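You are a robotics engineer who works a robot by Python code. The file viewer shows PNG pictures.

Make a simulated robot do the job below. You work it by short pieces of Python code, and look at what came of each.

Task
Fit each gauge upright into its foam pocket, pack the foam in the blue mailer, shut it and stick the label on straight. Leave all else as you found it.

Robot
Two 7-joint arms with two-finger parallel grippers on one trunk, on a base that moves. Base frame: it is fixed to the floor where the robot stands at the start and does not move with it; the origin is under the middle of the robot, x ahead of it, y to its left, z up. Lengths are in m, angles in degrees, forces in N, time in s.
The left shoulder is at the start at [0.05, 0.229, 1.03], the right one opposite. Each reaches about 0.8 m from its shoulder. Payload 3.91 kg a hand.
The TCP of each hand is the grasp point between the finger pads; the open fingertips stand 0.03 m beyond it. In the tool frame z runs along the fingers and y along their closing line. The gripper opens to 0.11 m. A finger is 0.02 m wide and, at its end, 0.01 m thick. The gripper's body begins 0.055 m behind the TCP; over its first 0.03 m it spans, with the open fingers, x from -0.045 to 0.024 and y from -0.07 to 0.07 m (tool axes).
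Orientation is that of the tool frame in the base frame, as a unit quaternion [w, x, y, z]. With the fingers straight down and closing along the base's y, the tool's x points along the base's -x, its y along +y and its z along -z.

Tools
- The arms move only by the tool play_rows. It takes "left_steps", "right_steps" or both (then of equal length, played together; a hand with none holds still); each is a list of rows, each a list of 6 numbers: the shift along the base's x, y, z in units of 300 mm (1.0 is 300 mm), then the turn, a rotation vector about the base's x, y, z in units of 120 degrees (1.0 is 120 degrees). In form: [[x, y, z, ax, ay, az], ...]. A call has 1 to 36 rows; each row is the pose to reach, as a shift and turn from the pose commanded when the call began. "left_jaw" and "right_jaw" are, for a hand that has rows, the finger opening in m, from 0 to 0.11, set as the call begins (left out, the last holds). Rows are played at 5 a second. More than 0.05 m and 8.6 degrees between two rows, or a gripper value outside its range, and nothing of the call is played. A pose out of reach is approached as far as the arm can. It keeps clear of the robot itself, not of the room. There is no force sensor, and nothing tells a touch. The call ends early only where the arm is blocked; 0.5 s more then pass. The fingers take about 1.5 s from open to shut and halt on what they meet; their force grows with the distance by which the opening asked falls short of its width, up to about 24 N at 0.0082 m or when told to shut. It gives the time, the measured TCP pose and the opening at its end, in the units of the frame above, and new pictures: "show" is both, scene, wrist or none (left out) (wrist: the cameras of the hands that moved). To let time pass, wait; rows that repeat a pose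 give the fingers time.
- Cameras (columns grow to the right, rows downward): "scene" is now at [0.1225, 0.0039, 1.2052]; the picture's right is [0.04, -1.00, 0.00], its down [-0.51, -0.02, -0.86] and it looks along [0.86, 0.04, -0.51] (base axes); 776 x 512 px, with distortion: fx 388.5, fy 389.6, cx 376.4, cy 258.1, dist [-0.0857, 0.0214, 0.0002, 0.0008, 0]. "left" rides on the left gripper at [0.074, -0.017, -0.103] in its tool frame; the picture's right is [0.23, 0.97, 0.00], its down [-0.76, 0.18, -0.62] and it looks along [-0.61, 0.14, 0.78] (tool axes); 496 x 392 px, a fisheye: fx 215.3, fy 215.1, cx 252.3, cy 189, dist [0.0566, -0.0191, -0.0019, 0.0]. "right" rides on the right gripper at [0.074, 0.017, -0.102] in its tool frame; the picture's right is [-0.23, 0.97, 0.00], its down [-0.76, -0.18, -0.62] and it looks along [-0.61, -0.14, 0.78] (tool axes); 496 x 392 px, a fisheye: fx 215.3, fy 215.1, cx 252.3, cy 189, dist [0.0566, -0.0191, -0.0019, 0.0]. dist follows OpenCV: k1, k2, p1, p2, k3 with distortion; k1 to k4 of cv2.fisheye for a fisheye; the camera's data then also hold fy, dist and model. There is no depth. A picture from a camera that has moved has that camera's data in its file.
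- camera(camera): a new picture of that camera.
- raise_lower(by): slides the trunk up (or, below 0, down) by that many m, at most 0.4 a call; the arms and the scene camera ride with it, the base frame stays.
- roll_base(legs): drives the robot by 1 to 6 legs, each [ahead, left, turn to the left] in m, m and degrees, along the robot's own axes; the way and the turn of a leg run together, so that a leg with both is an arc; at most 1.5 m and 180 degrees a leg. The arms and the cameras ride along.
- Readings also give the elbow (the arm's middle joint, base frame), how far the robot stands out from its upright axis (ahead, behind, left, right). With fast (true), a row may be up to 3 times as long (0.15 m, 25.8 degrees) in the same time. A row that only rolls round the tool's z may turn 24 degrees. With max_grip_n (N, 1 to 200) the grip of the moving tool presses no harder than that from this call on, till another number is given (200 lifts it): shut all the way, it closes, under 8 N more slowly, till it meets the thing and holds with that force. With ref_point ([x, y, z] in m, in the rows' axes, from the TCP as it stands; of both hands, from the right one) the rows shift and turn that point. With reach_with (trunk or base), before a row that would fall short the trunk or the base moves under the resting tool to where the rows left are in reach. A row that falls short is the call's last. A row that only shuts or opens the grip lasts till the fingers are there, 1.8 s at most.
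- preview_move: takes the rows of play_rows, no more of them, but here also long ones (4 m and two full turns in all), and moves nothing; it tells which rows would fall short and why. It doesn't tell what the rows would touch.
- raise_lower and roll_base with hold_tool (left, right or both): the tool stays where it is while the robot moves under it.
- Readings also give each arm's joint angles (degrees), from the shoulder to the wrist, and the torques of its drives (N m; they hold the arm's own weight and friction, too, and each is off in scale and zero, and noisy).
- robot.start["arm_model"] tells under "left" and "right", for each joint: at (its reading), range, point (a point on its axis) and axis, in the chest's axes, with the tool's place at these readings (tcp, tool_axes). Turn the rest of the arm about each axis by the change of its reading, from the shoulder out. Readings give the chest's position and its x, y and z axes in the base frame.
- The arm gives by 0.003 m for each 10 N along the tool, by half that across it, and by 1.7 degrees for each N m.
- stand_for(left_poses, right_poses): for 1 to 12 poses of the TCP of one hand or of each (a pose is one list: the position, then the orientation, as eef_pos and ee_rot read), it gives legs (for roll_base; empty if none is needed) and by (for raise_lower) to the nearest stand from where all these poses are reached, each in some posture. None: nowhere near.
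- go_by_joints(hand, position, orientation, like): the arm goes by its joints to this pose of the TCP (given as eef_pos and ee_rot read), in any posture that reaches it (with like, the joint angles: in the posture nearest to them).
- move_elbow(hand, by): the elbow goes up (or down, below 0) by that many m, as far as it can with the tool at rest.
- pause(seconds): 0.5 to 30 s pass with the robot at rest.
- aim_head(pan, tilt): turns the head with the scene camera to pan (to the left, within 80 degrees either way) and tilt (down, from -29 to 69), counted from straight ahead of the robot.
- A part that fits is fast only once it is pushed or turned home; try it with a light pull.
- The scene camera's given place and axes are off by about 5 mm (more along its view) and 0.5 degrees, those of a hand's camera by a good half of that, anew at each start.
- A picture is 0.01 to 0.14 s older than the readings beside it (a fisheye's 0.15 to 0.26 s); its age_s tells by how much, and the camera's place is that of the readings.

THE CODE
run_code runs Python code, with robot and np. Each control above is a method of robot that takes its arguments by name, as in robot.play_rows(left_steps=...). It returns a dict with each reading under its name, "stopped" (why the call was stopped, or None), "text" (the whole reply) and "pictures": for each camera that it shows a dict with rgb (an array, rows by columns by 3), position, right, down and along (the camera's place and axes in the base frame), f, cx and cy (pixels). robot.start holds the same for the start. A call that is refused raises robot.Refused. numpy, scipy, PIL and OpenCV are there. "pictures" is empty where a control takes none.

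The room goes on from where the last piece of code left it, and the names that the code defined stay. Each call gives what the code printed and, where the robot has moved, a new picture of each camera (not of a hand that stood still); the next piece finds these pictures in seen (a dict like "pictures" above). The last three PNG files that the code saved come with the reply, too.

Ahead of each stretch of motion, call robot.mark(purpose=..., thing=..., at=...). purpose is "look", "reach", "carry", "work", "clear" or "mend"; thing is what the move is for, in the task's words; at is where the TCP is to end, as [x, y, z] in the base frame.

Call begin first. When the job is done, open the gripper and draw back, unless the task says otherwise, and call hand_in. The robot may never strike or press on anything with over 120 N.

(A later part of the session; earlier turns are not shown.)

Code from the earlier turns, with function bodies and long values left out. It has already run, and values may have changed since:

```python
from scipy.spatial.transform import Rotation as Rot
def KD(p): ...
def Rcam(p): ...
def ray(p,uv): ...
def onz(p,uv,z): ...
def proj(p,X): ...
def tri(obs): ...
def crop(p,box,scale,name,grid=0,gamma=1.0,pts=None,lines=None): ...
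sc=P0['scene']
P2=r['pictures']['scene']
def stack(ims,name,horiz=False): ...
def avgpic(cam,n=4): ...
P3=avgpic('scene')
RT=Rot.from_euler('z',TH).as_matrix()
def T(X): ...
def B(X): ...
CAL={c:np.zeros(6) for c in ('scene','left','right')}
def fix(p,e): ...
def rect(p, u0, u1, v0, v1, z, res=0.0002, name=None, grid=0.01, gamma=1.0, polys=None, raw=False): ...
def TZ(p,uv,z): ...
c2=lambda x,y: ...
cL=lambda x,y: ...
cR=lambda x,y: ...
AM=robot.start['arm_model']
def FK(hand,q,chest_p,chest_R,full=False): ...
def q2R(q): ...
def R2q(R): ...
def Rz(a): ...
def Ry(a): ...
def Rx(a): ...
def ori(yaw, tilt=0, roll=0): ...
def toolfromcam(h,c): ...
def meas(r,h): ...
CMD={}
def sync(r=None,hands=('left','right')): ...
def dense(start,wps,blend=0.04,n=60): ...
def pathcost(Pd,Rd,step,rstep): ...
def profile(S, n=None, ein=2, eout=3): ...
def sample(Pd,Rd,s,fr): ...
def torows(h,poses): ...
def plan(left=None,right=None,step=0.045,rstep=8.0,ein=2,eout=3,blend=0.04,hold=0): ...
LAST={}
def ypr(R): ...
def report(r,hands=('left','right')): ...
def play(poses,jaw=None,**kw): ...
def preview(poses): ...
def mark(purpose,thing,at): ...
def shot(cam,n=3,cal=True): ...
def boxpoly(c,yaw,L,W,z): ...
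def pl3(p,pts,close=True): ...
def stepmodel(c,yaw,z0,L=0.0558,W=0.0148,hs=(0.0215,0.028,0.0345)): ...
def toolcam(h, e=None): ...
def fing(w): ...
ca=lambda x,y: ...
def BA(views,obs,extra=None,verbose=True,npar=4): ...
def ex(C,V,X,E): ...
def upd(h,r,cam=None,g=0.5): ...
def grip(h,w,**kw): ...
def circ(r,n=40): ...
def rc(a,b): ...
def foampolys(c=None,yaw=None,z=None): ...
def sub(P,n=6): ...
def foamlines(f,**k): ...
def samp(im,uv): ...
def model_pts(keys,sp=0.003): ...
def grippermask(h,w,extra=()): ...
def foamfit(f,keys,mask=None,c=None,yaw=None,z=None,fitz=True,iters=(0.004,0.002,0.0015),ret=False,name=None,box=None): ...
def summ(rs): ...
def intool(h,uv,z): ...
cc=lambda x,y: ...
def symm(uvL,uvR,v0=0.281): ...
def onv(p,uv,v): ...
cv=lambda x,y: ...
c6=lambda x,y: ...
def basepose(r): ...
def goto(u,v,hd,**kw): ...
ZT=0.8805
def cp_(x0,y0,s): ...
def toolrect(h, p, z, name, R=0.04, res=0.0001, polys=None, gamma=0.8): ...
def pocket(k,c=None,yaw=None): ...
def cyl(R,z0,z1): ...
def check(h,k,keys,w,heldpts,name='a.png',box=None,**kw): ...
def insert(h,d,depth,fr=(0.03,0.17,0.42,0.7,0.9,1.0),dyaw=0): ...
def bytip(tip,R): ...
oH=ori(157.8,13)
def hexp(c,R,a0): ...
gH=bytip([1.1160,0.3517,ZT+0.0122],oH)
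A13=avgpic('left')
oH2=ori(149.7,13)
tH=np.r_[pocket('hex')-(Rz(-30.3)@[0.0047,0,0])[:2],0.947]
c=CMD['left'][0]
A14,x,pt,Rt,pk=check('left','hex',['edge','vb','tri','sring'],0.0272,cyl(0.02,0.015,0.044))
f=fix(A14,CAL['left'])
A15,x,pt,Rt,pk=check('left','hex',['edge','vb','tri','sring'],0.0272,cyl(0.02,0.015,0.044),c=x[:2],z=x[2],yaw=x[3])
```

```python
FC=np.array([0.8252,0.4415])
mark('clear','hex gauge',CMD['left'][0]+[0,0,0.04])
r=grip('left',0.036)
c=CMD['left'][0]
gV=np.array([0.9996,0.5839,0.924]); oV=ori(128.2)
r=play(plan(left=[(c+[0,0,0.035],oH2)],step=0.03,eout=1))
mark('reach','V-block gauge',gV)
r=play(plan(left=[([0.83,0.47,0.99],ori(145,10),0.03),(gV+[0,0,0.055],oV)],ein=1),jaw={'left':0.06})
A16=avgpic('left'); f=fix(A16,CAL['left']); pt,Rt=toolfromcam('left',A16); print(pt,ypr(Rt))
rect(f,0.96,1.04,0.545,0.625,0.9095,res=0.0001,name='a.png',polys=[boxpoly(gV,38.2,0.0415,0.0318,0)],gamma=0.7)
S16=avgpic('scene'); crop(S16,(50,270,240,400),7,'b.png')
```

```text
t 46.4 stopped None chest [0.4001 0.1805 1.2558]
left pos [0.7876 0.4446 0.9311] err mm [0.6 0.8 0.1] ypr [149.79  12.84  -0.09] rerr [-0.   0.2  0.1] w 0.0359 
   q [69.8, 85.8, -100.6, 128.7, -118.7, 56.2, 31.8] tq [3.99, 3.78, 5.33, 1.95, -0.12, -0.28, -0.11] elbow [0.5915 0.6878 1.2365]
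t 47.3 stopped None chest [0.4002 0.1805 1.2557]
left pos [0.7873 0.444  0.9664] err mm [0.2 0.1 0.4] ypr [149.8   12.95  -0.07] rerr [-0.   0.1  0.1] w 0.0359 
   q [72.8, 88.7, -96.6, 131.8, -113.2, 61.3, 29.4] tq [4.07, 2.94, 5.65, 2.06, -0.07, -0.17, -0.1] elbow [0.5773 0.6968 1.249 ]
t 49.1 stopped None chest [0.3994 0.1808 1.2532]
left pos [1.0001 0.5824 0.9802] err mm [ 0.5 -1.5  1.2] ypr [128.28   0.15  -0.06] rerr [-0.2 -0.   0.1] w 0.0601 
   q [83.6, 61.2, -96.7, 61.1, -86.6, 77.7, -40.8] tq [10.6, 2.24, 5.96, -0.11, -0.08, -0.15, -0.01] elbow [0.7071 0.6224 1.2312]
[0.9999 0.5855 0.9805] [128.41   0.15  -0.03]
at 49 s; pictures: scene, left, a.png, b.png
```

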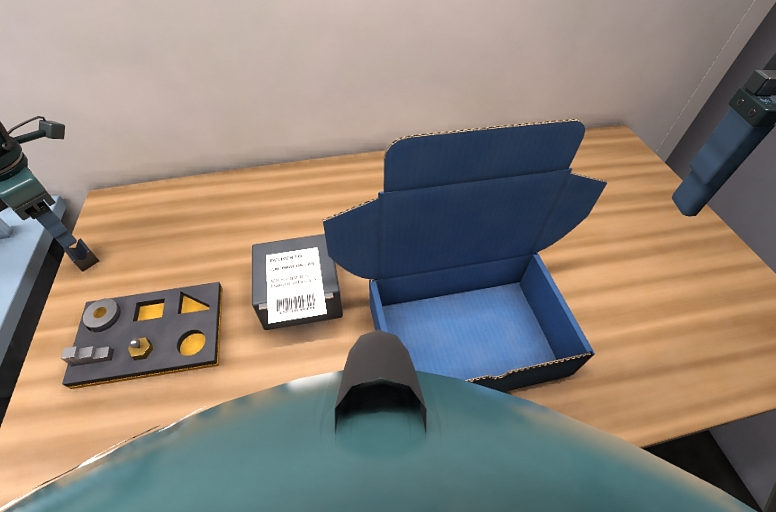

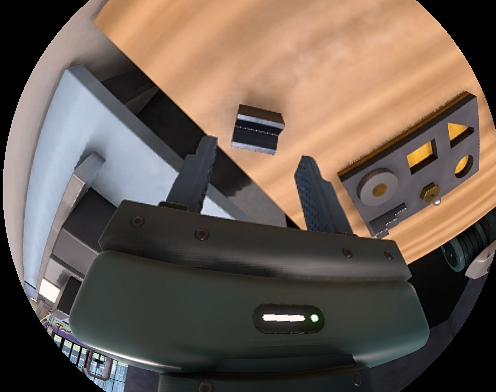

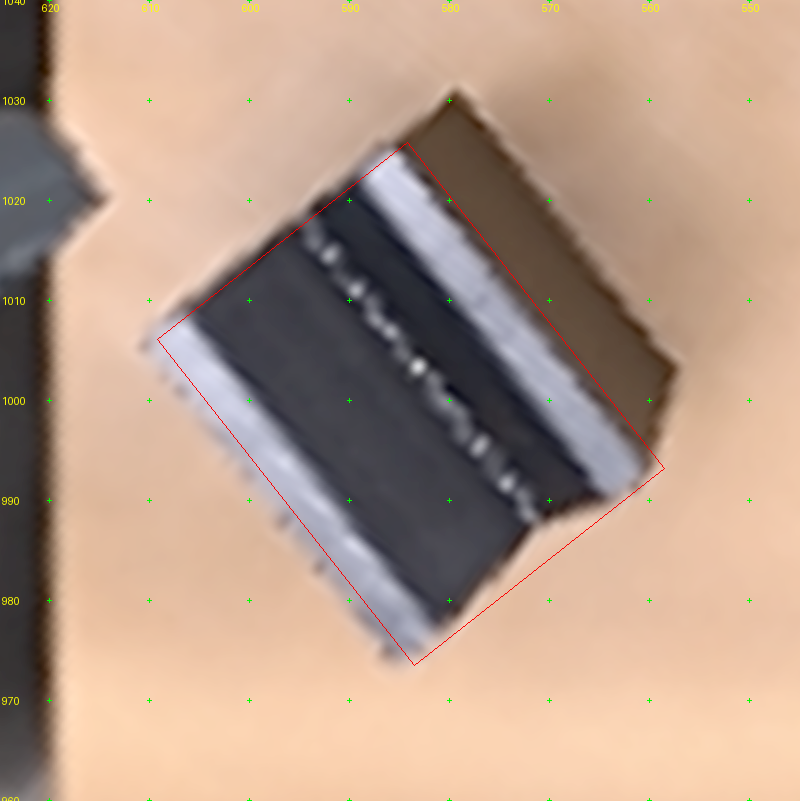

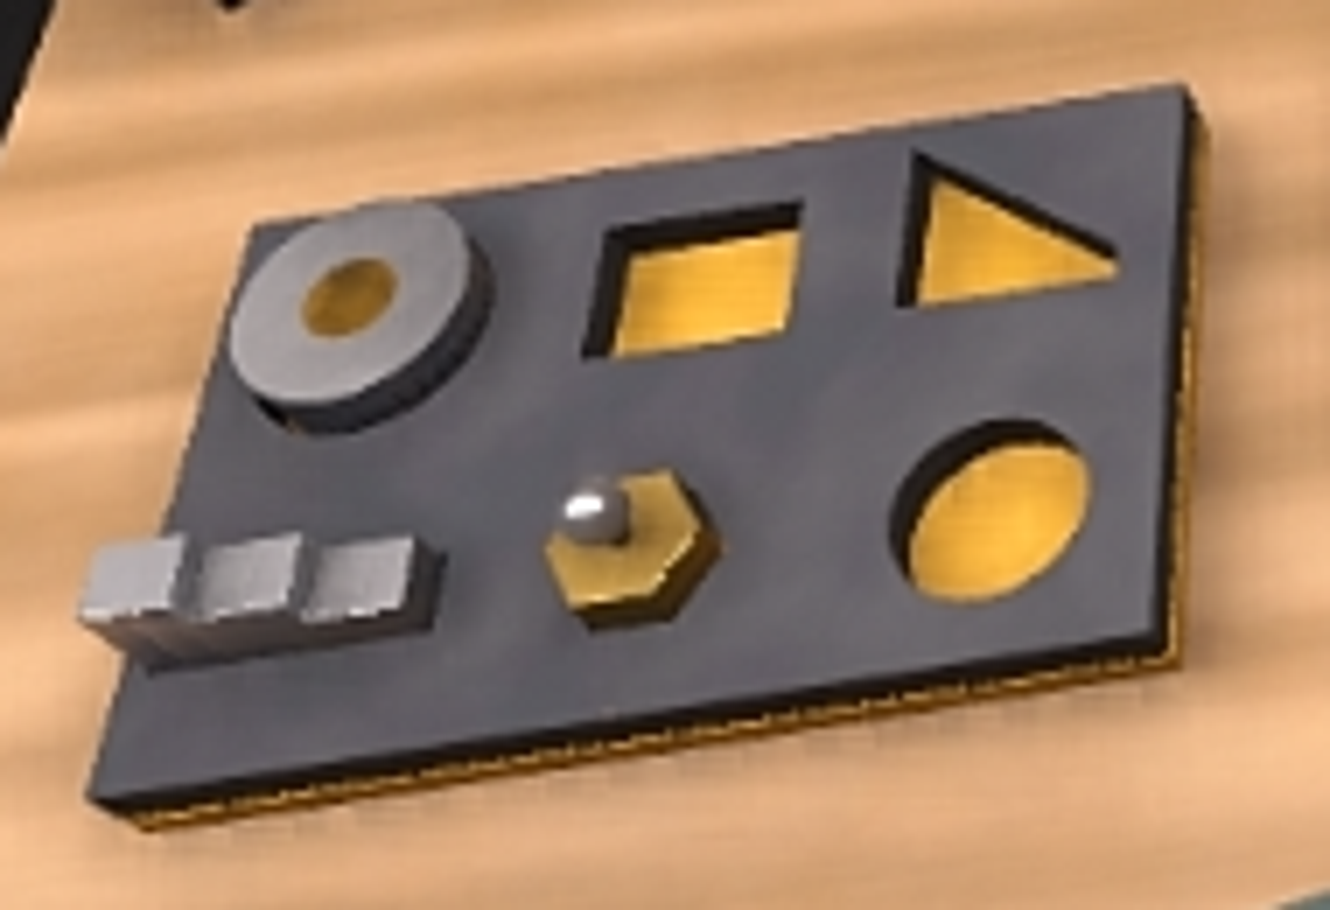

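```python
gV=np.array([0.9995,0.5837,0.9225])
mark('reach','V-block gauge',gV)
r=play(plan(left=[(gV,oV)],step=0.03))
r=grip('left',0.0)
print(r['left_width'])
assert 0.036<r['left_width']<0.046
A17=avgpic('left')
oV2=ori(179.7); tV=np.r_[pocket('vb'),0.9485]
mark('carry','V-block gauge',tV-[0,0,0.018])
r=play(plan(left=[(gV+[0,0,0.05],ori(131),0.025),([tV[0]+0.004,tV[1]+0.004,0.975],ori(178),0.018),(tV,oV2)],step=0.04))
box3=lambda a,b,z0,z1:[(x_,y_,z_) for x_ in (-a,a) for y_ in (-b,b) for z_ in (z0,z1)]
A18,x,pt,Rt,pk=check('left','vb',['edge','tri','sring'],0.041,box3(0.018,0.022,0.012,0.044))
f=fix(A18,CAL['left']); print('pocket',pk)
stack([rect(f,pk[0]-0.035,pk[0]+0.035,pk[1]-0.035,pk[1]+0.035,pt[2]-dz,res=0.0001,polys=[boxpoly(pk,x[3],0.0318,0.041,0)],gamma=0.6) for dz in (0.0138,0.0428)],'b.png',True)
```

```text
t 50.2 stopped None chest [0.3995 0.1809 1.2532]
left pos [1.0006 0.5827 0.9229] err mm [ 1.1 -1.   0.4] ypr [128.39   0.11   0.05] rerr [-0.1 -0.1  0.2] w 0.0601 
   q [76.6, 58.0, -96.8, 56.1, -85.6, 70.8, -42.6] tq [10.24, 2.54, 5.62, -0.41, -0.06, -0.14, -0.06] elbow [0.7178 0.6078 1.2096]
t 51.3 stopped None chest [0.3995 0.1808 1.2532]
left pos [1.0007 0.5828 0.923 ] err mm [ 1.2 -0.9  0.5] ypr [128.24   0.11   0.05] rerr [-0.1 -0.1  0. ] w 0.0418 
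   q [76.6, 58.0, -96.8, 56.0, -85.6, 70.8, -42.9] tq [9.99, 2.42, 4.98, -0.21, -0.05, -0.06, 0.01] elbow [0.7178 0.6078 1.2096]
0.0418
t 53.6 stopped None chest [0.4011 0.1795 1.255 ]
left pos [0.8582 0.44   0.9481] err mm [-0.4 -1.3 -0.4] ypr [179.84  -0.01  -0.11] rerr [-0.1  0.   0.1] w 0.0418 
   q [78.8, 70.8, -98.8, 109.3, -100.1, 73.0, 51.3] tq [8.43, 1.46, 7.09, 1.24, -0.12, 0.04, -0.09] elbow [0.6649 0.652  1.2266]
foam centre [0.8251 0.4411] z 0.8984 yaw 0.09 bias 0.35mm n 100 med res 0.13 mm
tool [0.8585 0.4417 0.9478] [179.87  -0.07  -0.19] pocket in tool [-0.      0.0004  0.0494]
pocket [0.8585 0.4411 0.8984]
at 54 s; pictures: scene, left, a.png, b.png
```

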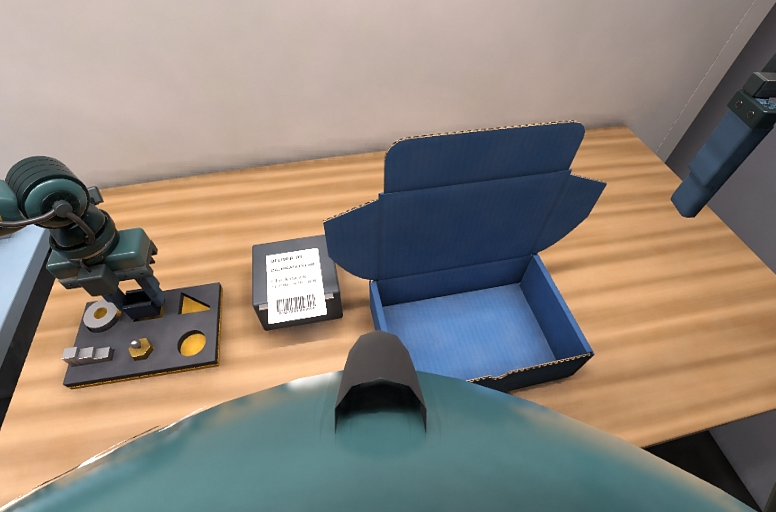

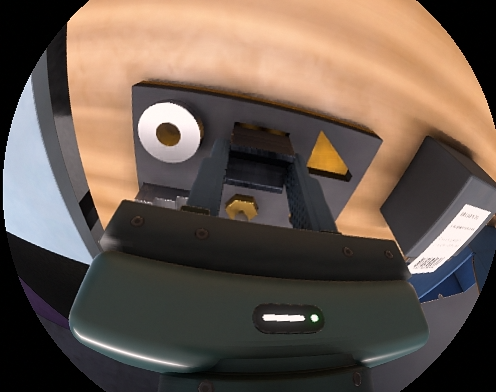

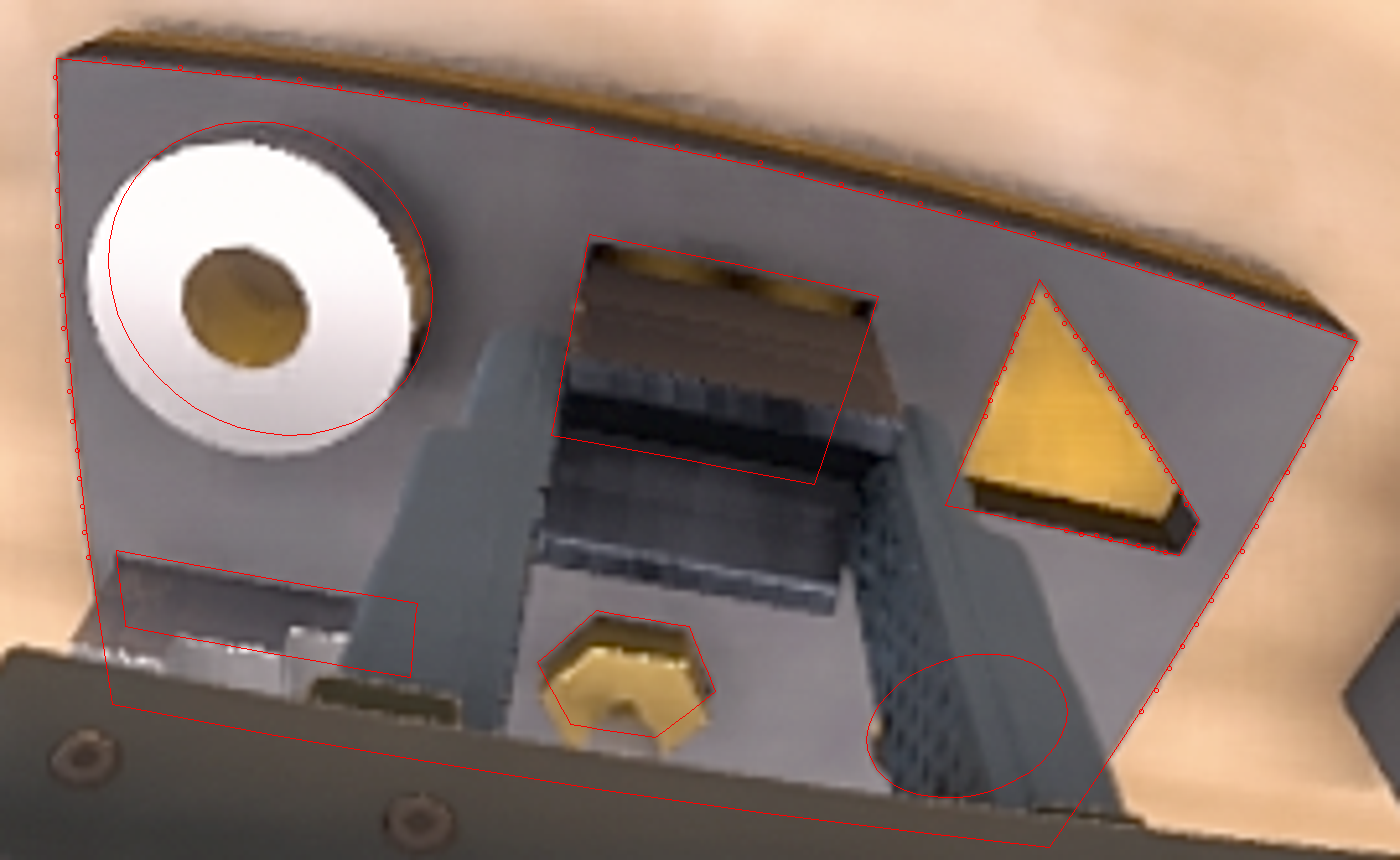

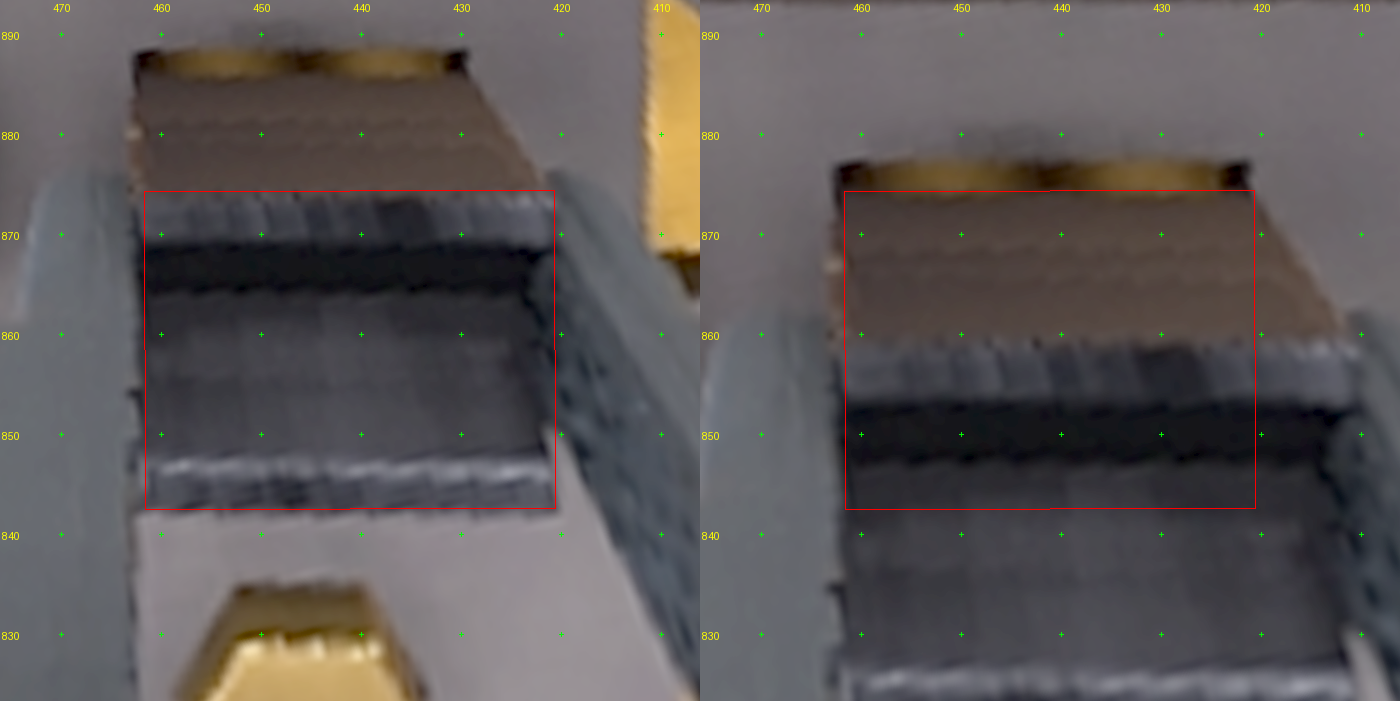

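```python
mark('work','V-block gauge',CMD['left'][0]+[0.0002,-0.0004,-0.0185])
r=insert('left',[0.0002,-0.0004],0.0185,dyaw=0.1)
A19,x,pt,Rt,pk=check('left','vb',['edge','tri','sring'],0.041,box3(0.018,0.022,0.012,0.044),c=x[:2],z=x[2],yaw=x[3])
```

```text
t 54.9 stopped None chest [0.401  0.1795 1.2545]
left pos [0.8606 0.4395 0.9318] err mm [ 1.8 -1.4  1.8] ypr [179.73  -0.    -0.11] rerr [-0.1  0.  -0.1] w 0.0418 
   q [79.5, 69.7, -102.6, 107.9, -100.8, 69.8, 51.6] tq [8.1, 1.31, 6.98, 0.9, -0.25, -0.09, 0.01] elbow [0.6713 0.6482 1.2274]
foam centre [0.8248 0.4411] z 0.8973 yaw -0.29 bias 0.40mm n 97 med res 0.10 mm
tool [0.859  0.4417 0.931 ] [179.75   0.02  -0.14] pocket in tool [-0.0009  0.0007  0.0338]
at 55 s; pictures: scene, left, a.png
```

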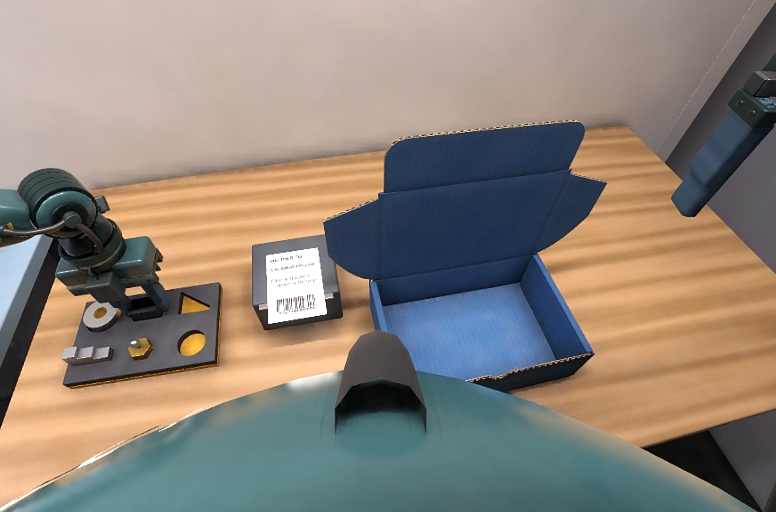

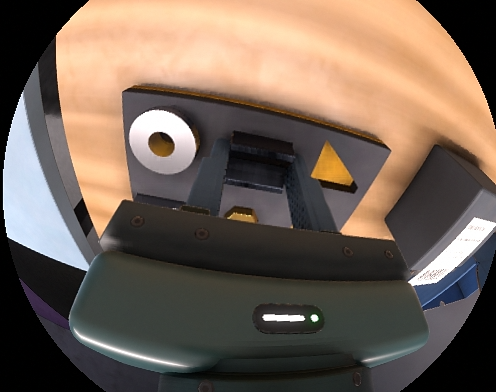

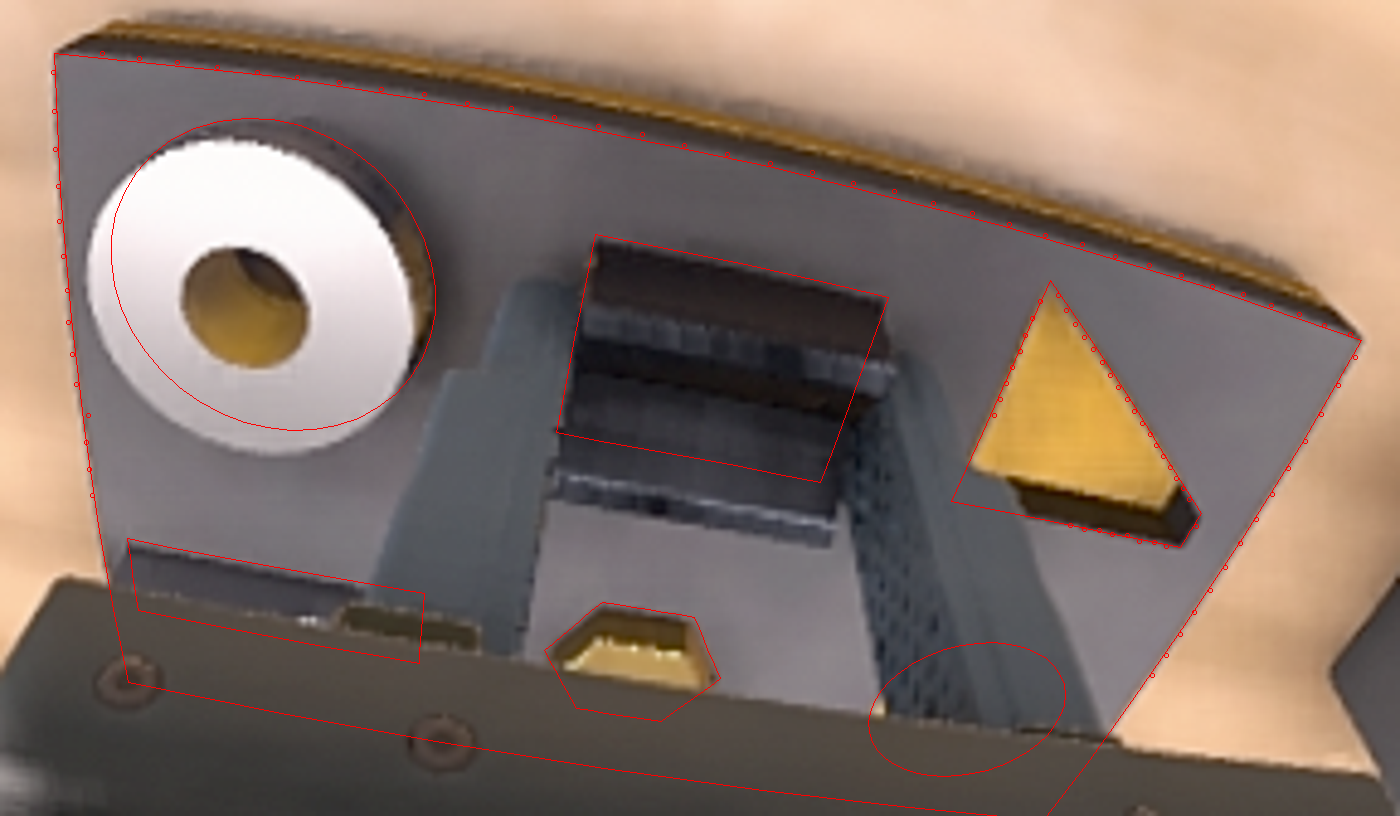

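```python
FC=np.array([0.825,0.4412])
def chest(r): return T(r['chest position']),RT.T@np.array(r['chest axes']).T
def ikstep(h,q,p,R,cp,cR,iters=30,elbz=None):
    q=np.array(q,float); lo,hi=np.array(AM[h]['range']).T
    for it in range(iters):
        P,Rt,pts=FK(h,q,cp,cR,True); e=np.r_[p-P,0.3*Rot.from_matrix(R@Rt.T).as_rotvec()]
        if elbz is not None: e=np.r_[e,0.05*(elbz-pts[3][2])]
        if np.abs(e).max()<5e-5: break
        J=np.zeros((len(e),7))
        for j in range(7):
            q2=q.copy(); q2[j]+=0.01; P2_,R2_,pt2=FK(h,q2,cp,cR,True)
            col=np.r_[P2_-P,0.3*Rot.from_matrix(R2_@Rt.T).as_rotvec()]
            if elbz is not None: col=np.r_[col,0.05*(pt2[3][2]-pts[3][2])]
            J[:,j]=col/np.radians(0.01)
        dq=J.T@np.linalg.solve(J@J.T+1e-5*np.eye(len(e)),e)
        q=np.clip(q+np.clip(np.degrees(dq),-10,10),lo,hi)
    return q,np.linalg.norm(e[:6])
def segd(P,a,b):
    t=np.clip((P-a)@(b-a)/((b-a)@(b-a)),0,1); return np.linalg.norm(P-(a+t[:,None]*(b-a)),axis=1)
def boxd(Q,lo,hi):
    d=np.maximum(np.array(lo)-Q,Q-np.array(hi)); return np.linalg.norm(np.maximum(d,0),axis=1)+np.minimum(d.max(1),0)
def handparts(h,w):
    sg=-1 if h=='left' else 1
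    return {'body':((-0.045,-0.07,-0.11),(0.027,0.07,-0.055)),'rail':((-0.012,-w/2-0.022,-0.07),(0.012,w/2+0.022,-0.045)),
      'cam':((0.05,sg*0.017-0.025,-0.145),(0.11,sg*0.017+0.025,-0.085)),
      'f+':((-0.01,w/2,-0.055),(0.01,w/2+0.017,0.008)),'f-':((-0.01,-w/2-0.017,-0.055),(0.01,-w/2,0.008)),
      't+':((-0.01,w/2,0.008),(0.01,w/2+0.011,0.03)),'t-':((-0.01,-w/2-0.011,0.008),(0.01,-w/2,0.03))}
def clearance(h,q,cp,cR,cloud,w=0.06):
    P,Rt,pts=FK(h,q,cp,cR,True); d={}
    d['upper']=segd(cloud,pts[1],pts[3]).min()-0.055; d['elbow']=np.linalg.norm(cloud-pts[3],axis=1).min()-0.07
    d['fore']=segd(cloud,pts[3],pts[5]).min()-0.04; d['wrist']=segd(cloud,pts[5],P-0.1*Rt[:,2]).min()-0.047
    Q=(cloud-P)@Rt
    for k,(lo,hi) in handparts(h,w).items(): d[k]=boxd(Q,lo,hi).min()
    return d,pts[3]
def mailercloud(du=0,dv=0):
    pts=[]
    for v in np.arange(-0.132,0.098,0.01):
        for z in np.arange(0.885,1.186,0.01): pts.append((0.81,v,z))
        for z in np.arange(0.885,0.958,0.01): pts.append((0.646,v,z))
    for z in np.arange(0.96,1.11,0.01):
        for e_ in np.arange(0,0.066,0.01):
            if z<1.108-e_*0.37 and (z>1.02 or e_**2+(1.02-z)**2<0.064**2): pts+=[(0.808,0.097+e_,z),(0.808,-0.132-e_,z)]
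    for u in np.arange(0.646,0.81,0.01):
        for z in np.arange(0.885,0.958,0.01): pts+=[(u,0.108,z),(u,-0.144,z),(u,0.098,z),(u,-0.134,z)]
    return np.array(pts)+[du,dv,0]
DISP=np.array([(u,v,z) for u in np.arange(0.79,0.915,0.01) for v in np.arange(0.15,0.275,0.01) for z in (0.9,0.93,0.954)]+[(u,v,0.954) for u in (0.767,0.78) for v in np.arange(0.173,0.251,0.01)])
def simulate(h,poses,cloud,w=0.06,q=None,ch=None,every=1,show=True):
    r=LAST['r']; q=np.array(r[h+'_joint angles']) if q is None else q; cp,cR=chest(r) if ch is None else ch
    for i,(p,R) in enumerate(poses):
        q,e=ikstep(h,q,p,R,cp,cR); d,el=clearance(h,q,cp,cR,cloud,w); k=sorted(d,key=d.get)[:3]
        if show and (i%every==0 or i==len(poses)-1): print(i,np.round(p,3),'e%.3f'%e,'q',np.round(q).astype(int),'elb',np.round(el,2),{a:round(float(d[a]),3) for a in k})
    return q
cl=np.r_[mailercloud(-0.045),DISP]
gR=np.array([0.8675,-0.1666,0.922])
save=dict(CMD)
CMD['right']=(np.array([0.62,-0.03,1.0]),ori(0))
q0,_=ikstep('right',LAST['r']['right_joint angles'],*CMD['right'],*chest(LAST['r']))
o1=ori(-60,12)
pl=plan(right=[([0.63,-0.29,1.03],ori(-25,3),0.06),([0.86,-0.30,1.02],o1,0.06),(gR+[0,-0.01,0.05],o1,0.02),(gR,o1)])
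q1=simulate('right',pl['right'],cl,0.06,q=q0)
CMD['right']=(gR,o1); o2=ori(-100,12)
pl=plan(right=[(gR+[0,0,0.33],o1,0.06),([0.79,0.37,1.25],o2,0.1),([0.79,0.37,0.93],o2)])
q1=simulate('right',pl['right'],cl,0.04,q=q1,every=2)
CMD.update(save)
```

```text
0 [ 0.621 -0.052  1.002] e0.003 q [  88   57 -105  144 -104   81 -101] elb [ 0.54 -0.34  1.24] {'t-': 0.02, 't+': 0.021, 'f-': 0.04}
1 [ 0.622 -0.095  1.007] e0.000 q [  90   68 -105  143 -102   81 -109] elb [ 0.48 -0.36  1.25] {'t-': 0.022, 't+': 0.027, 'f-': 0.044}
2 [ 0.624 -0.138  1.012] e0.000 q [  91   77 -105  141  -99   82 -117] elb [ 0.43 -0.36  1.25] {'t+': 0.033, 't-': 0.035, 'f+': 0.053}
3 [ 0.626 -0.181  1.017] e0.000 q [  93   84 -104  136  -97   83 -124] elb [ 0.4  -0.37  1.25] {'t+': 0.032, 'f+': 0.054, 't-': 0.071}
4 [ 0.627 -0.224  1.022] e0.000 q [  94   89 -103  131  -94   84 -130] elb [ 0.37 -0.36  1.25] {'t+': 0.053, 'body': 0.068, 'f+': 0.068}
5 [ 0.637 -0.266  1.027] e0.000 q [  95   90 -103  123  -92   86 -135] elb [ 0.36 -0.36  1.25] {'body': 0.062, 't+': 0.09, 'rail': 0.097}
6 [ 0.671 -0.29   1.028] e0.000 q [  95   85 -102  113  -89   86 -133] elb [ 0.39 -0.37  1.25] {'body': 0.062, 'rail': 0.081, 'f+': 0.086}
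7 [ 0.715 -0.294  1.026] e0.000 q [  95   76 -102  102  -85   85 -128] elb [ 0.44 -0.36  1.26] {'body': 0.041, 'rail': 0.061, 'f+': 0.064}
8 [ 0.758 -0.296  1.024] e0.000 q [  94   68 -102   91  -82   85 -125] elb [ 0.48 -0.36  1.26] {'body': 0.051, 'cam': 0.054, 'f+': 0.065}
9 [ 0.801 -0.297  1.023] e0.000 q [  92   60 -102   79  -78   85 -123] elb [ 0.52 -0.34  1.26] {'cam': 0.046, 'wrist': 0.088, 'body': 0.089}
10 [ 0.843 -0.288  1.016] e0.000 q [  91   51 -101   67  -75   85 -120] elb [ 0.57 -0.32  1.25] {'cam': 0.053, 'wrist': 0.101, 'body': 0.108}
11 [ 0.862 -0.253  1.002] e0.000 q [  89   46 -101   65  -75   83 -114] elb [ 0.59 -0.31  1.25] {'cam': 0.051, 'body': 0.088, 'wrist': 0.09}
12 [ 0.865 -0.213  0.986] e0.000 q [  87   44 -102   70  -75   80 -108] elb [ 0.6  -0.3   1.24] {'cam': 0.049, 'body': 0.055, 'f-': 0.068}
13 [ 0.867 -0.177  0.964] e0.000 q [  85   41 -102   72  -76   77 -104] elb [ 0.61 -0.29  1.23] {'body': 0.037, 'cam': 0.051, 'rail': 0.059}
14 [ 0.868 -0.169  0.936] e0.000 q [  83   40 -103   70  -77   74 -104] elb [ 0.61 -0.28  1.22] {'body': 0.037, 'fore': 0.049, 'cam': 0.051}
15 [ 0.868 -0.167  0.922] e0.000 q [  81   39 -103   69  -77   72 -104] elb [ 0.62 -0.28  1.21] {'body': 0.038, 'fore': 0.039, 'cam': 0.051}
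0 [ 0.868 -0.167  0.944] e0.000 q [  83   40 -103   71  -77   74 -103] elb [ 0.61 -0.28  1.22] {'body': 0.037, 'cam': 0.051, 'fore': 0.054}
2 [ 0.868 -0.167  1.033] e0.000 q [  92   43 -101   76  -74   84 -100] elb [ 0.6  -0.29  1.26] {'body': 0.039, 'cam': 0.051, 'f-': 0.067}
4 [ 0.868 -0.167  1.122] e0.000 q [101  42 -98  76 -70  93 -98] elb [ 0.6  -0.29  1.3 ] {'cam': 0.066, 'body': 0.066, 't-': 0.07}
6 [ 0.867 -0.165  1.21 ] e0.000 q [109  40 -95  70 -67 103 -98] elb [ 0.6  -0.28  1.33] {'t-': 0.076, 'f-': 0.079, 'body': 0.107}
8 [ 0.857 -0.097  1.252] e0.000 q [113  35 -93  75 -62 103 -82] elb [ 0.61 -0.26  1.36] {'t-': 0.07, 'f-': 0.082, 't+': 0.111}
10 [ 0.845 -0.009  1.251] e0.000 q [114  29 -92  82 -59  97 -63] elb [ 0.63 -0.23  1.37] {'t-': 0.06, 'f-': 0.073, 't+': 0.102}
12 [0.832 0.078 1.251] e0.000 q [116  19 -92  84 -58  91 -47] elb [ 0.65 -0.19  1.38] {'t-': 0.051, 'f-': 0.065, 't+': 0.093}
14 [0.819 0.166 1.251] e0.000 q [118   8 -92  81 -57  86 -32] elb [ 0.67 -0.13  1.4 ] {'t-': 0.083, 'f-': 0.089, 'body': 0.112}
16 [0.807 0.254 1.25 ] e0.000 q [120  -6 -92  72 -56  83 -21] elb [ 0.68 -0.06  1.41] {'body': 0.157, 't-': 0.167, 'elbow': 0.168}
18 [0.795 0.338 1.231] e0.000 q [120 -21 -93  61 -56  80 -13] elb [0.67 0.02 1.4 ] {'elbow': 0.162, 'upper': 0.177, 'fore': 0.186}
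20 [0.79  0.37  1.152] e0.034 q [112 -23 -97  61 -64  74  -6] elb [0.69 0.03 1.35] {'elbow': 0.117, 'upper': 0.132, 'fore': 0.135}
22 [0.79  0.37  1.063] e0.035 q [ 98 -23 -99  64 -78  70  -3] elb [0.7  0.03 1.29] {'elbow': 0.05, 'fore': 0.061, 'upper': 0.065}
24 [0.79  0.37  0.974] e0.041 q [  81  -23 -100   61  -94   69   -3] elb [0.7  0.03 1.21] {'elbow': -0.002, 'fore': 0.0, 'upper': 0.013}
26 [0.79 0.37 0.93] e0.045 q [  70  -23  -97   57 -105   70   -6] elb [0.69 0.03 1.16] {'elbow': 0.007, 'fore': 0.009, 'body': 0.011}
at 55 s; pictures: none, as the robot has not moved
```

```python
def tipcloud(phi):
    c=mailercloud(); m=(c[:,0]>0.8)&(c[:,2]>0.958)
    d=c[m,2]-0.956; c[m,0]=0.81-d*np.sin(np.radians(phi)); c[m,2]=0.956+d*np.cos(np.radians(phi)); return c
cl=np.r_[tipcloud(55),DISP]
save=dict(CMD)
gW=np.array([0.886,-0.040,0.922])
for base in ((0.392,0.03,-11),):
    ch=(np.array([base[0],base[1],1.254]),Rz(base[2]))
    CMD['left']=(np.array([0.82,0.34,1.05]),ori(170))
    q0,_=ikstep('left',LAST['r']['left_joint angles'],*CMD['left'],*ch)
    pl=plan(left=[([0.90,0.15,1.05],ori(150),0.06),(gW+[0.01,0,0.08],ori(133),0.02),(gW,ori(133))])
    q1=simulate('left',pl['left'],cl,0.065,q=q0,ch=ch,every=2)
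    CMD['left']=(gW,ori(133))
    pl=plan(left=[(gW+[0.01,0,0.11],ori(125),0.04),([0.91,0.2,1.04],ori(60),0.06),([0.846,0.372,1.0],ori(2),0.02),([0.846,0.372,0.93],ori(0))])
    q1=simulate('left',pl['left'],cl,0.05,q=q1,ch=ch,every=3)
    CMD['left']=(np.array([0.846,0.372,0.93]),ori(0))
    pl=plan(left=[([0.846,0.372,1.03],ori(2),0.04),([0.91,0.1,1.04],ori(60),0.06),(gR+[0.005,0,0.08],ori(90),0.02),(gR,ori(90))])
    q1=simulate('left',pl['left'],cl,0.06,q=q1,ch=ch,every=3)
CMD.update(save)
```

```text
0 [0.828 0.321 1.05 ] e0.000 q [ 93  81 -96 117 -91  87  36] elb [0.61 0.53 1.26] {'t+': 0.066, 'f+': 0.088, 't-': 0.104}
2 [0.86  0.245 1.05 ] e0.000 q [ 92  65 -95 112 -90  87  37] elb [0.68 0.49 1.26] {'t+': 0.066, 't-': 0.066, 'f+': 0.088}
4 [0.89  0.168 1.048] e0.000 q [ 92  50 -95 103 -90  86  35] elb [0.74 0.43 1.26] {'t-': 0.064, 't+': 0.065, 'f-': 0.086}
6 [0.899 0.087 1.034] e0.000 q [ 90  36 -95  94 -90  85  34] elb [0.77 0.36 1.25] {'t-': 0.055, 't+': 0.074, 'f-': 0.075}
8 [0.897 0.007 1.014] e0.000 q [ 88  22 -96  84 -91  83  31] elb [0.79 0.29 1.24] {'t+': 0.058, 'f+': 0.069, 'body': 0.096}
10 [ 0.891 -0.04   0.963] e0.000 q [ 83  13 -98  76 -94  79  27] elb [0.79 0.24 1.21] {'f+': 0.038, 't+': 0.042, 'body': 0.05}
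12 [ 0.886 -0.04   0.922] e0.000 q [  79   12 -100   74  -97   75   27] elb [0.79 0.23 1.19] {'body': 0.014, 'rail': 0.031, 'f+': 0.033}
0 [ 0.888 -0.04   0.944] e0.000 q [ 81  13 -99  75 -96  77  26] elb [0.79 0.24 1.2 ] {'body': 0.032, 'f+': 0.04, 't+': 0.045}
3 [ 0.898 -0.002  1.033] e0.000 q [ 90  21 -95  83 -90  85   8] elb [0.79 0.28 1.25] {'t+': 0.071, 'f+': 0.083, 'body': 0.112}
6 [0.903 0.083 1.036] e0.000 q [ 90  35 -95  93 -90  85 -20] elb [0.78 0.35 1.25] {'t+': 0.077, 't-': 0.079, 'f+': 0.089}
9 [0.907 0.168 1.038] e0.000 q [ 91  49 -96  98 -90  85 -51] elb [0.74 0.42 1.26] {'t+': 0.054, 't-': 0.057, 'f+': 0.076}
12 [0.894 0.243 1.03 ] e0.000 q [ 90  61 -97 103 -91  84 -81] elb [0.7  0.47 1.25] {'t+': 0.046, 't-': 0.046, 'f+': 0.068}
15 [0.868 0.312 1.014] e0.000 q [  89   73  -98  108  -93   81 -112] elb [0.65 0.51 1.25] {'t-': 0.03, 'f-': 0.052, 't+': 0.068}
18 [0.846 0.372 0.973] e0.000 q [  85   82 -102  107  -96   75 -141] elb [0.6  0.53 1.24] {'f-': 0.061, 't-': 0.066, 'body': 0.081}
20 [0.846 0.372 0.93 ] e0.000 q [  81   79 -105  104  -98   68 -142] elb [0.62 0.53 1.24] {'body': 0.045, 'rail': 0.059, 'f-': 0.06}
0 [0.846 0.372 0.951] e0.000 q [  83   81 -103  106  -97   71 -142] elb [0.61 0.53 1.24] {'f-': 0.055, 't-': 0.061, 'body': 0.061}
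3 [0.859 0.316 1.032] e0.000 q [  91   75  -97  110  -92   84 -120] elb [0.64 0.52 1.25] {'t-': 0.048, 'f-': 0.07, 't+': 0.087}
6 [0.884 0.21  1.036] e0.000 q [ 91  57 -96 105 -91  85 -84] elb [0.71 0.46 1.25] {'t+': 0.052, 't-': 0.052, 'f+': 0.074}
9 [0.905 0.096 1.037] e0.000 q [ 90  37 -95  94 -90  85 -53] elb [0.77 0.36 1.25] {'t+': 0.059, 'f+': 0.078, 't-': 0.085}
12 [ 0.892 -0.03   1.021] e0.000 q [ 88  16 -95  80 -91  84 -30] elb [0.8  0.25 1.24] {'t+': 0.054, 'f+': 0.067, 'body': 0.103}
15 [ 0.874 -0.155  1.003] e0.000 q [ 85  -8 -95  54 -91  83 -18] elb [0.77 0.12 1.23] {'t+': 0.03, 'f+': 0.042, 'body': 0.079}
18 [ 0.868 -0.167  0.922] e0.000 q [  77  -13 -100   44  -94   76  -20] elb [0.75 0.1  1.18] {'body': 0.01, 'rail': 0.013, 'f+': 0.015}
at 55 s; pictures: none, as the robot has not moved
```

```python
mark('clear','V-block gauge',[0.85,0.48,1.05])
r=grip('left',0.05)
c=CMD['left'][0]
r=play(plan(left=[(c+[0,0,0.06],oV2,0.02),([0.85,0.48,1.05],ori(160))]))
mark('reach','wedge gauge',[0.845,0.33,1.05])
r=goto(0.39,0.03,-11.3)
S20=avgpic('scene'); A20=avgpic('left'); B20=avgpic('right')
crop(S20,(0,100,776,400),2,'a.png')
```

```text
t 55.8 stopped None chest [0.401  0.1794 1.2545]
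left pos [0.8591 0.4411 0.9307] err mm [0.3 0.1 0.7] ypr [179.73   0.11  -0.  ] rerr [-0.  -0.1 -0.1] w 0.0499 
   q [79.4, 69.6, -102.6, 107.8, -100.9, 69.8, 51.6] tq [7.14, 1.69, 5.85, 1.38, 0.06, -0.05, 0.02] elbow [0.6713 0.6482 1.2274]
t 57.5 stopped None chest [0.4001 0.1791 1.2542]
left pos [0.8501 0.4794 1.0516] err mm [ 0.1 -0.6  1.6] ypr [160.09   0.14  -0.21] rerr [-0.2 -0.1  0.1] w 0.0499 
   q [90.3, 80.3, -92.9, 113.9, -90.9, 87.4, 24.9] tq [5.23, 0.87, 6.55, 0.47, -0.09, -0.02, -0.15] elbow [0.6236 0.6773 1.252 ]
t 59.6 stopped None chest [0.3934 0.0301 1.2537]
left pos [0.8426 0.3292 1.0509] err mm [-0.6 -0.3  0.4] ypr [160.21   0.13  -0.1 ] rerr [ 0. -0.  0.] w 0.0499 
   q [90.3, 80.3, -92.9, 113.9, -91.0, 87.4, 25.0] tq [6.14, 0.86, 6.59, 0.34, -0.02, -0.15, -0.09] elbow [0.6179 0.5273 1.252 ]
right pos [ 0.6319 -0.3059  1.2402] err mm [-0.1 -0.5  0.8] ypr [-11.27   0.23  -0.1 ] rerr [0.  0.1 0. ] w 0.1102 
   q [114.7, 71.3, -78.4, 126.6, -61.0, 112.1, -118.0] tq [8.24, -3.59, 4.14, -2.31, -0.06, 0.07, 0.14] elbow [ 0.4459 -0.5073  1.3082]
base (array([0.3915, 0.0286]), np.float64(-11.4))
at 60 s; pictures: scene, right, left, a.png
```

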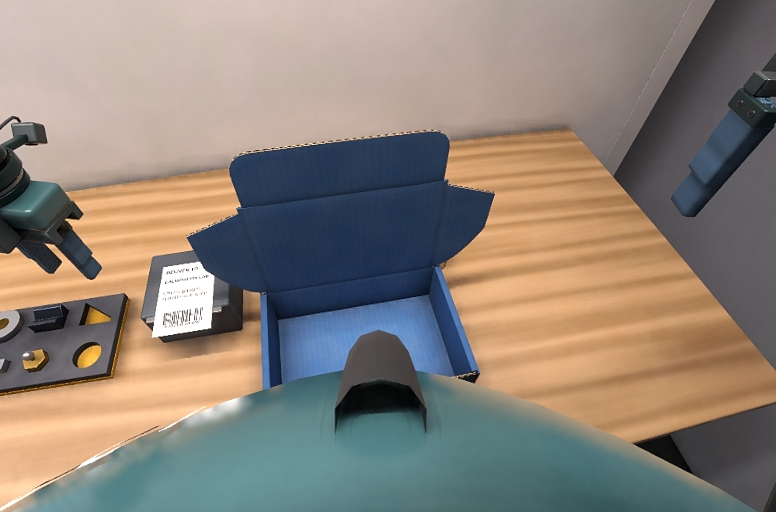

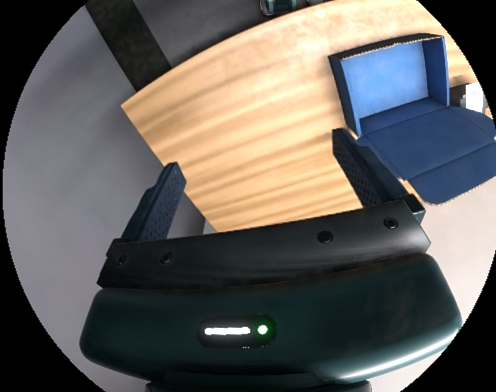

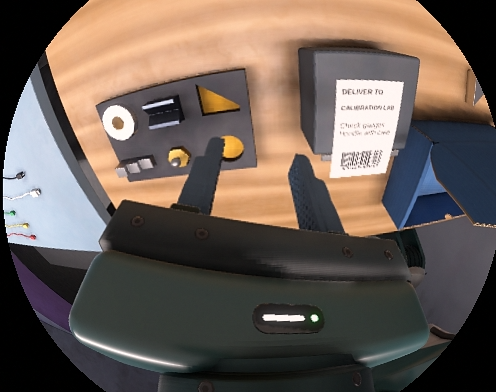

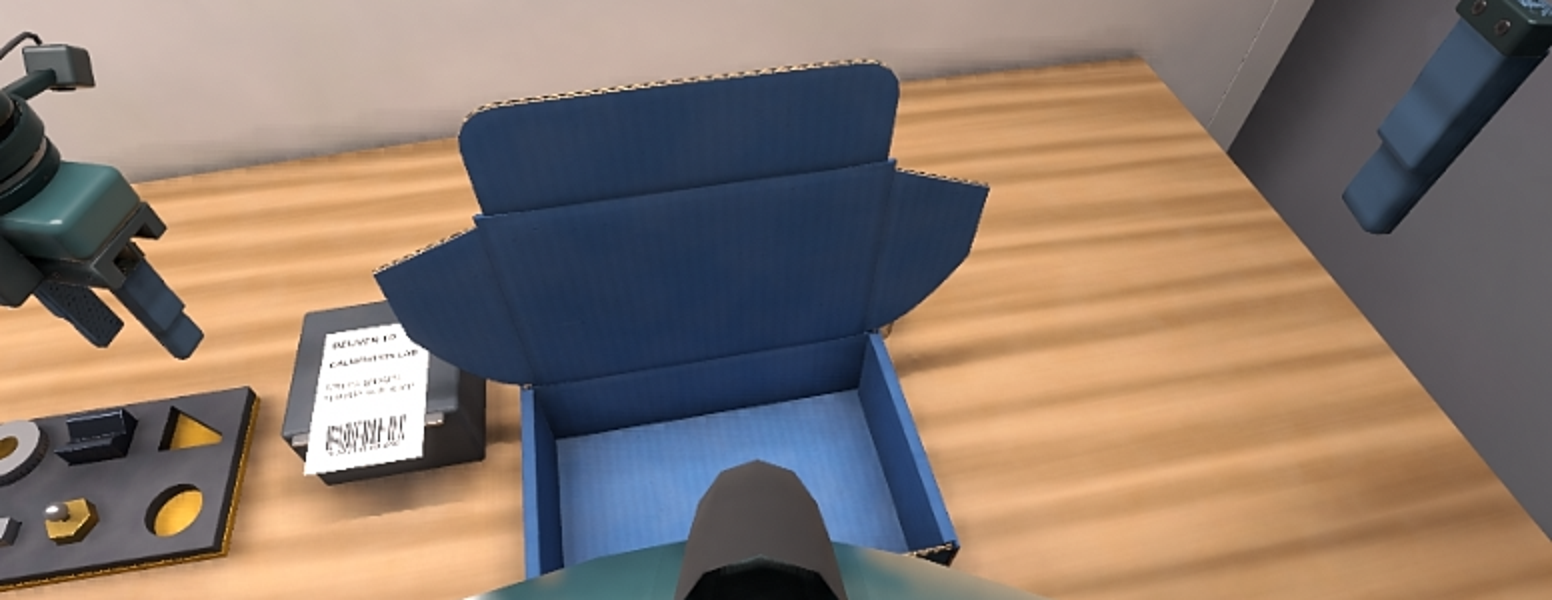

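```python
g=fix(S20,CAL['scene']); g3=fix(P3,CAL['scene']); g0=fix(sc,CAL['scene']); g2=fix(P2,CAL['scene'])
def onu(p,uv,u):
    d=T(ray(p,uv)); o=T(p['position']); return o+d*(u-o[0])/d[0]
for u in (0.805,0.81,0.815):
    print(u,onu(g,(340,140.2),u),onu(g3,(650,103.5),u),onu(g0,(362,53),u),onu(g2,(440,63.5),u))
print('hinge',[tri(o) for o in ([(g,(267.5,292.5)),(g3,(500,238.3)),(g2,(372,173))],[(g,(433,266.5)),(g3,(644,239)),(g2,(482.5,180))])][0][1],
      [T(tri(o)[0]) for o in ([(g,(267.5,292.5)),(g3,(500,238.3)),(g2,(372,173))],[(g,(433,266.5)),(g3,(644,239)),(g2,(482.5,180))])])
HU,HZ=0.809,0.956
def lidtip(phi,d,v,R):
    ph=np.radians(phi); return bytip([HU+0.003*np.cos(ph)+0.010-d*np.sin(ph),v,HZ+d*np.cos(ph)+0.003*np.sin(ph)],R)
oL=lambda k: ori(0,0,-25*k)
w=[([0.80,-0.17,1.245],ori(-3),0.05),([0.842,-0.10,1.22],ori(0),0.02),([0.838,-0.095,1.142],ori(0),0.012)]
w2=[(lidtip(ph,0.155+0.008*ph/60,-0.095-0.015*ph/60,oL(ph/60)),oL(ph/60),0.02) for ph in (10,20,30,40,50,60)]
pl=plan(right=w); preview(pl); q1=simulate('right',pl['right'],mailercloud(),0.0,every=2)
preview(plan(right=w+w2))
```

```text
0.805 [ 0.805  -0.0169  1.1831] [ 0.805  -0.0159  1.1814] [ 0.805  -0.0188  1.1795] [ 0.805  -0.02    1.1817]
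0.81 [ 0.81   -0.0174  1.1797] [ 0.81   -0.0198  1.1786] [ 0.81   -0.0189  1.1793] [ 0.81   -0.0202  1.1801]
0.815 [ 0.815  -0.0178  1.1762] [ 0.815  -0.0237  1.1759] [ 0.815  -0.019   1.1791] [ 0.815  -0.0204  1.1786]
hinge [array([0.9, 0.8]), array([-0.7, -0. ]), array([ 0. , -0.6])] [array([0.8057, 0.0972, 0.9568]), array([ 0.806 , -0.1332,  0.9566])]
10 rows; every row is in reach
0 [ 0.649 -0.292  1.24 ] e0.000 q [ 114   67  -79  125  -62  111 -117] elb [ 0.47 -0.5   1.31] {'body': 0.181, 'f+': 0.212, 't+': 0.213}
2 [ 0.717 -0.237  1.242] e0.000 q [ 112   50  -81  114  -66  107 -116] elb [ 0.55 -0.46  1.34] {'body': 0.126, 't+': 0.128, 'f+': 0.13}
4 [ 0.785 -0.18   1.243] e0.000 q [ 110   35  -83   99  -70  105 -120] elb [ 0.61 -0.41  1.35] {'t+': 0.05, 't-': 0.059, 'f+': 0.061}
6 [ 0.835 -0.112  1.224] e0.000 q [ 108   20  -85   86  -74  102 -123] elb [ 0.66 -0.35  1.35] {'t-': 0.017, 't+': 0.017, 'f-': 0.034}
8 [ 0.839 -0.096  1.157] e0.000 q [ 102   19  -89   89  -79   95 -121] elb [ 0.67 -0.34  1.32] {'f-': 0.019, 'f+': 0.019, 't-': 0.019}
9 [ 0.838 -0.095  1.142] e0.000 q [ 101   19  -90   90  -80   94 -120] elb [ 0.67 -0.34  1.31] {'body': 0.012, 'rail': 0.016, 'wrist': 0.017}
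14 rows; every row is in reach
at 60 s; pictures: scene
```

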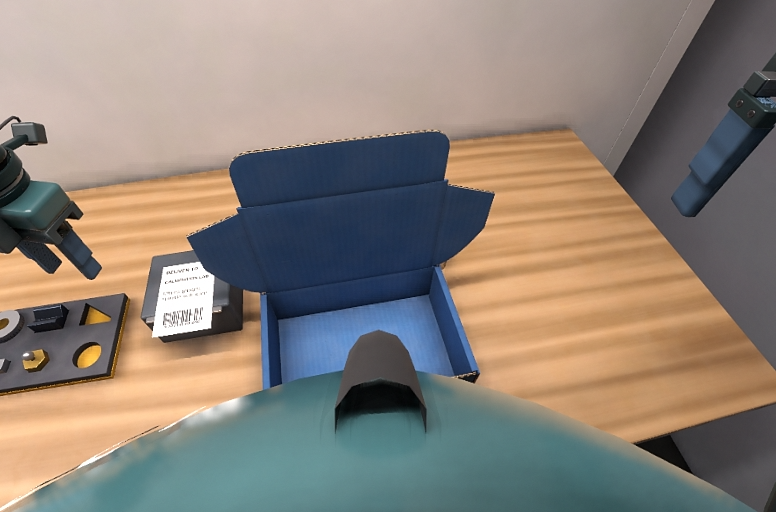

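```python
HU,HZ=0.8065,0.9567
def lw(ph): return (lidtip(ph,0.152+0.011*ph/60,-0.095-0.015*ph/60,oL(ph/60)),oL(ph/60),0.02)
mark('reach','mailer lid',[0.838,-0.095,1.142])
r=play(plan(right=w),jaw={'right':0.0})
B21=avgpic('right')
mark('work','mailer lid',lw(25)[0])
r=play(plan(right=[lw(5),lw(15),lw(25)],step=0.022))
S21=avgpic('scene')
def lidlines(p,phi,du=0,dv=0):
    ph=np.radians(phi); L=lambda v,d:(HU+du-d*np.sin(ph),v+dv,HZ+d*np.cos(ph))
    out=[[L(0.097,0),L(0.097,0.157),L(-0.133,0.157),L(-0.133,0)],[L(0.092,0.157),L(0.092,0.223),L(-0.128,0.223),L(-0.128,0.157)],
         [(0.6455+du,0.1085+dv,0.956),(0.6455+du,-0.1445+dv,0.956),(0.809+du,-0.1445+dv,0.956),(0.809+du,0.1085+dv,0.956)]]
    return [pl3(p,sub(P)) for P in out]
g=fix(S21,CAL['scene']); crop(g,(150,100,560,400),3.5,'a.png',gamma=0.7,lines=lidlines(g,25))
```

```text
t 62.0 stopped None chest [0.3931 0.0291 1.2555]
right pos [ 0.8372 -0.0944  1.142 ] err mm [-0.8  0.6  0. ] ypr [-0.04 -0.12 -0.22] rerr [ 0.2 -0.1 -0. ] w 0.0 
   q [102.6, 19.3, -92.6, 90.1, -78.0, 91.4, -120.5] tq [15.54, 0.84, 5.83, -1.73, -0.07, 0.01, 0.09] elbow [ 0.6675 -0.3447  1.3242]
t 63.7 stopped None chest [0.392  0.0296 1.2518]
right pos [ 0.7528 -0.1074  1.1286] err mm [-0.3 -0.7 -0.8] ypr [ -0.11  -0.24 -10.55] rerr [ 0.1 -0.2 -0.2] w 0.0 
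   q [100.3, 34.8, -89.7, 114.0, -76.0, 82.3, -111.8] tq [12.74, -0.49, 5.33, -1.6, 0.08, -0.03, 0.11] elbow [ 0.6242 -0.4144  1.3006]
at 64 s; pictures: scene, right, a.png
```

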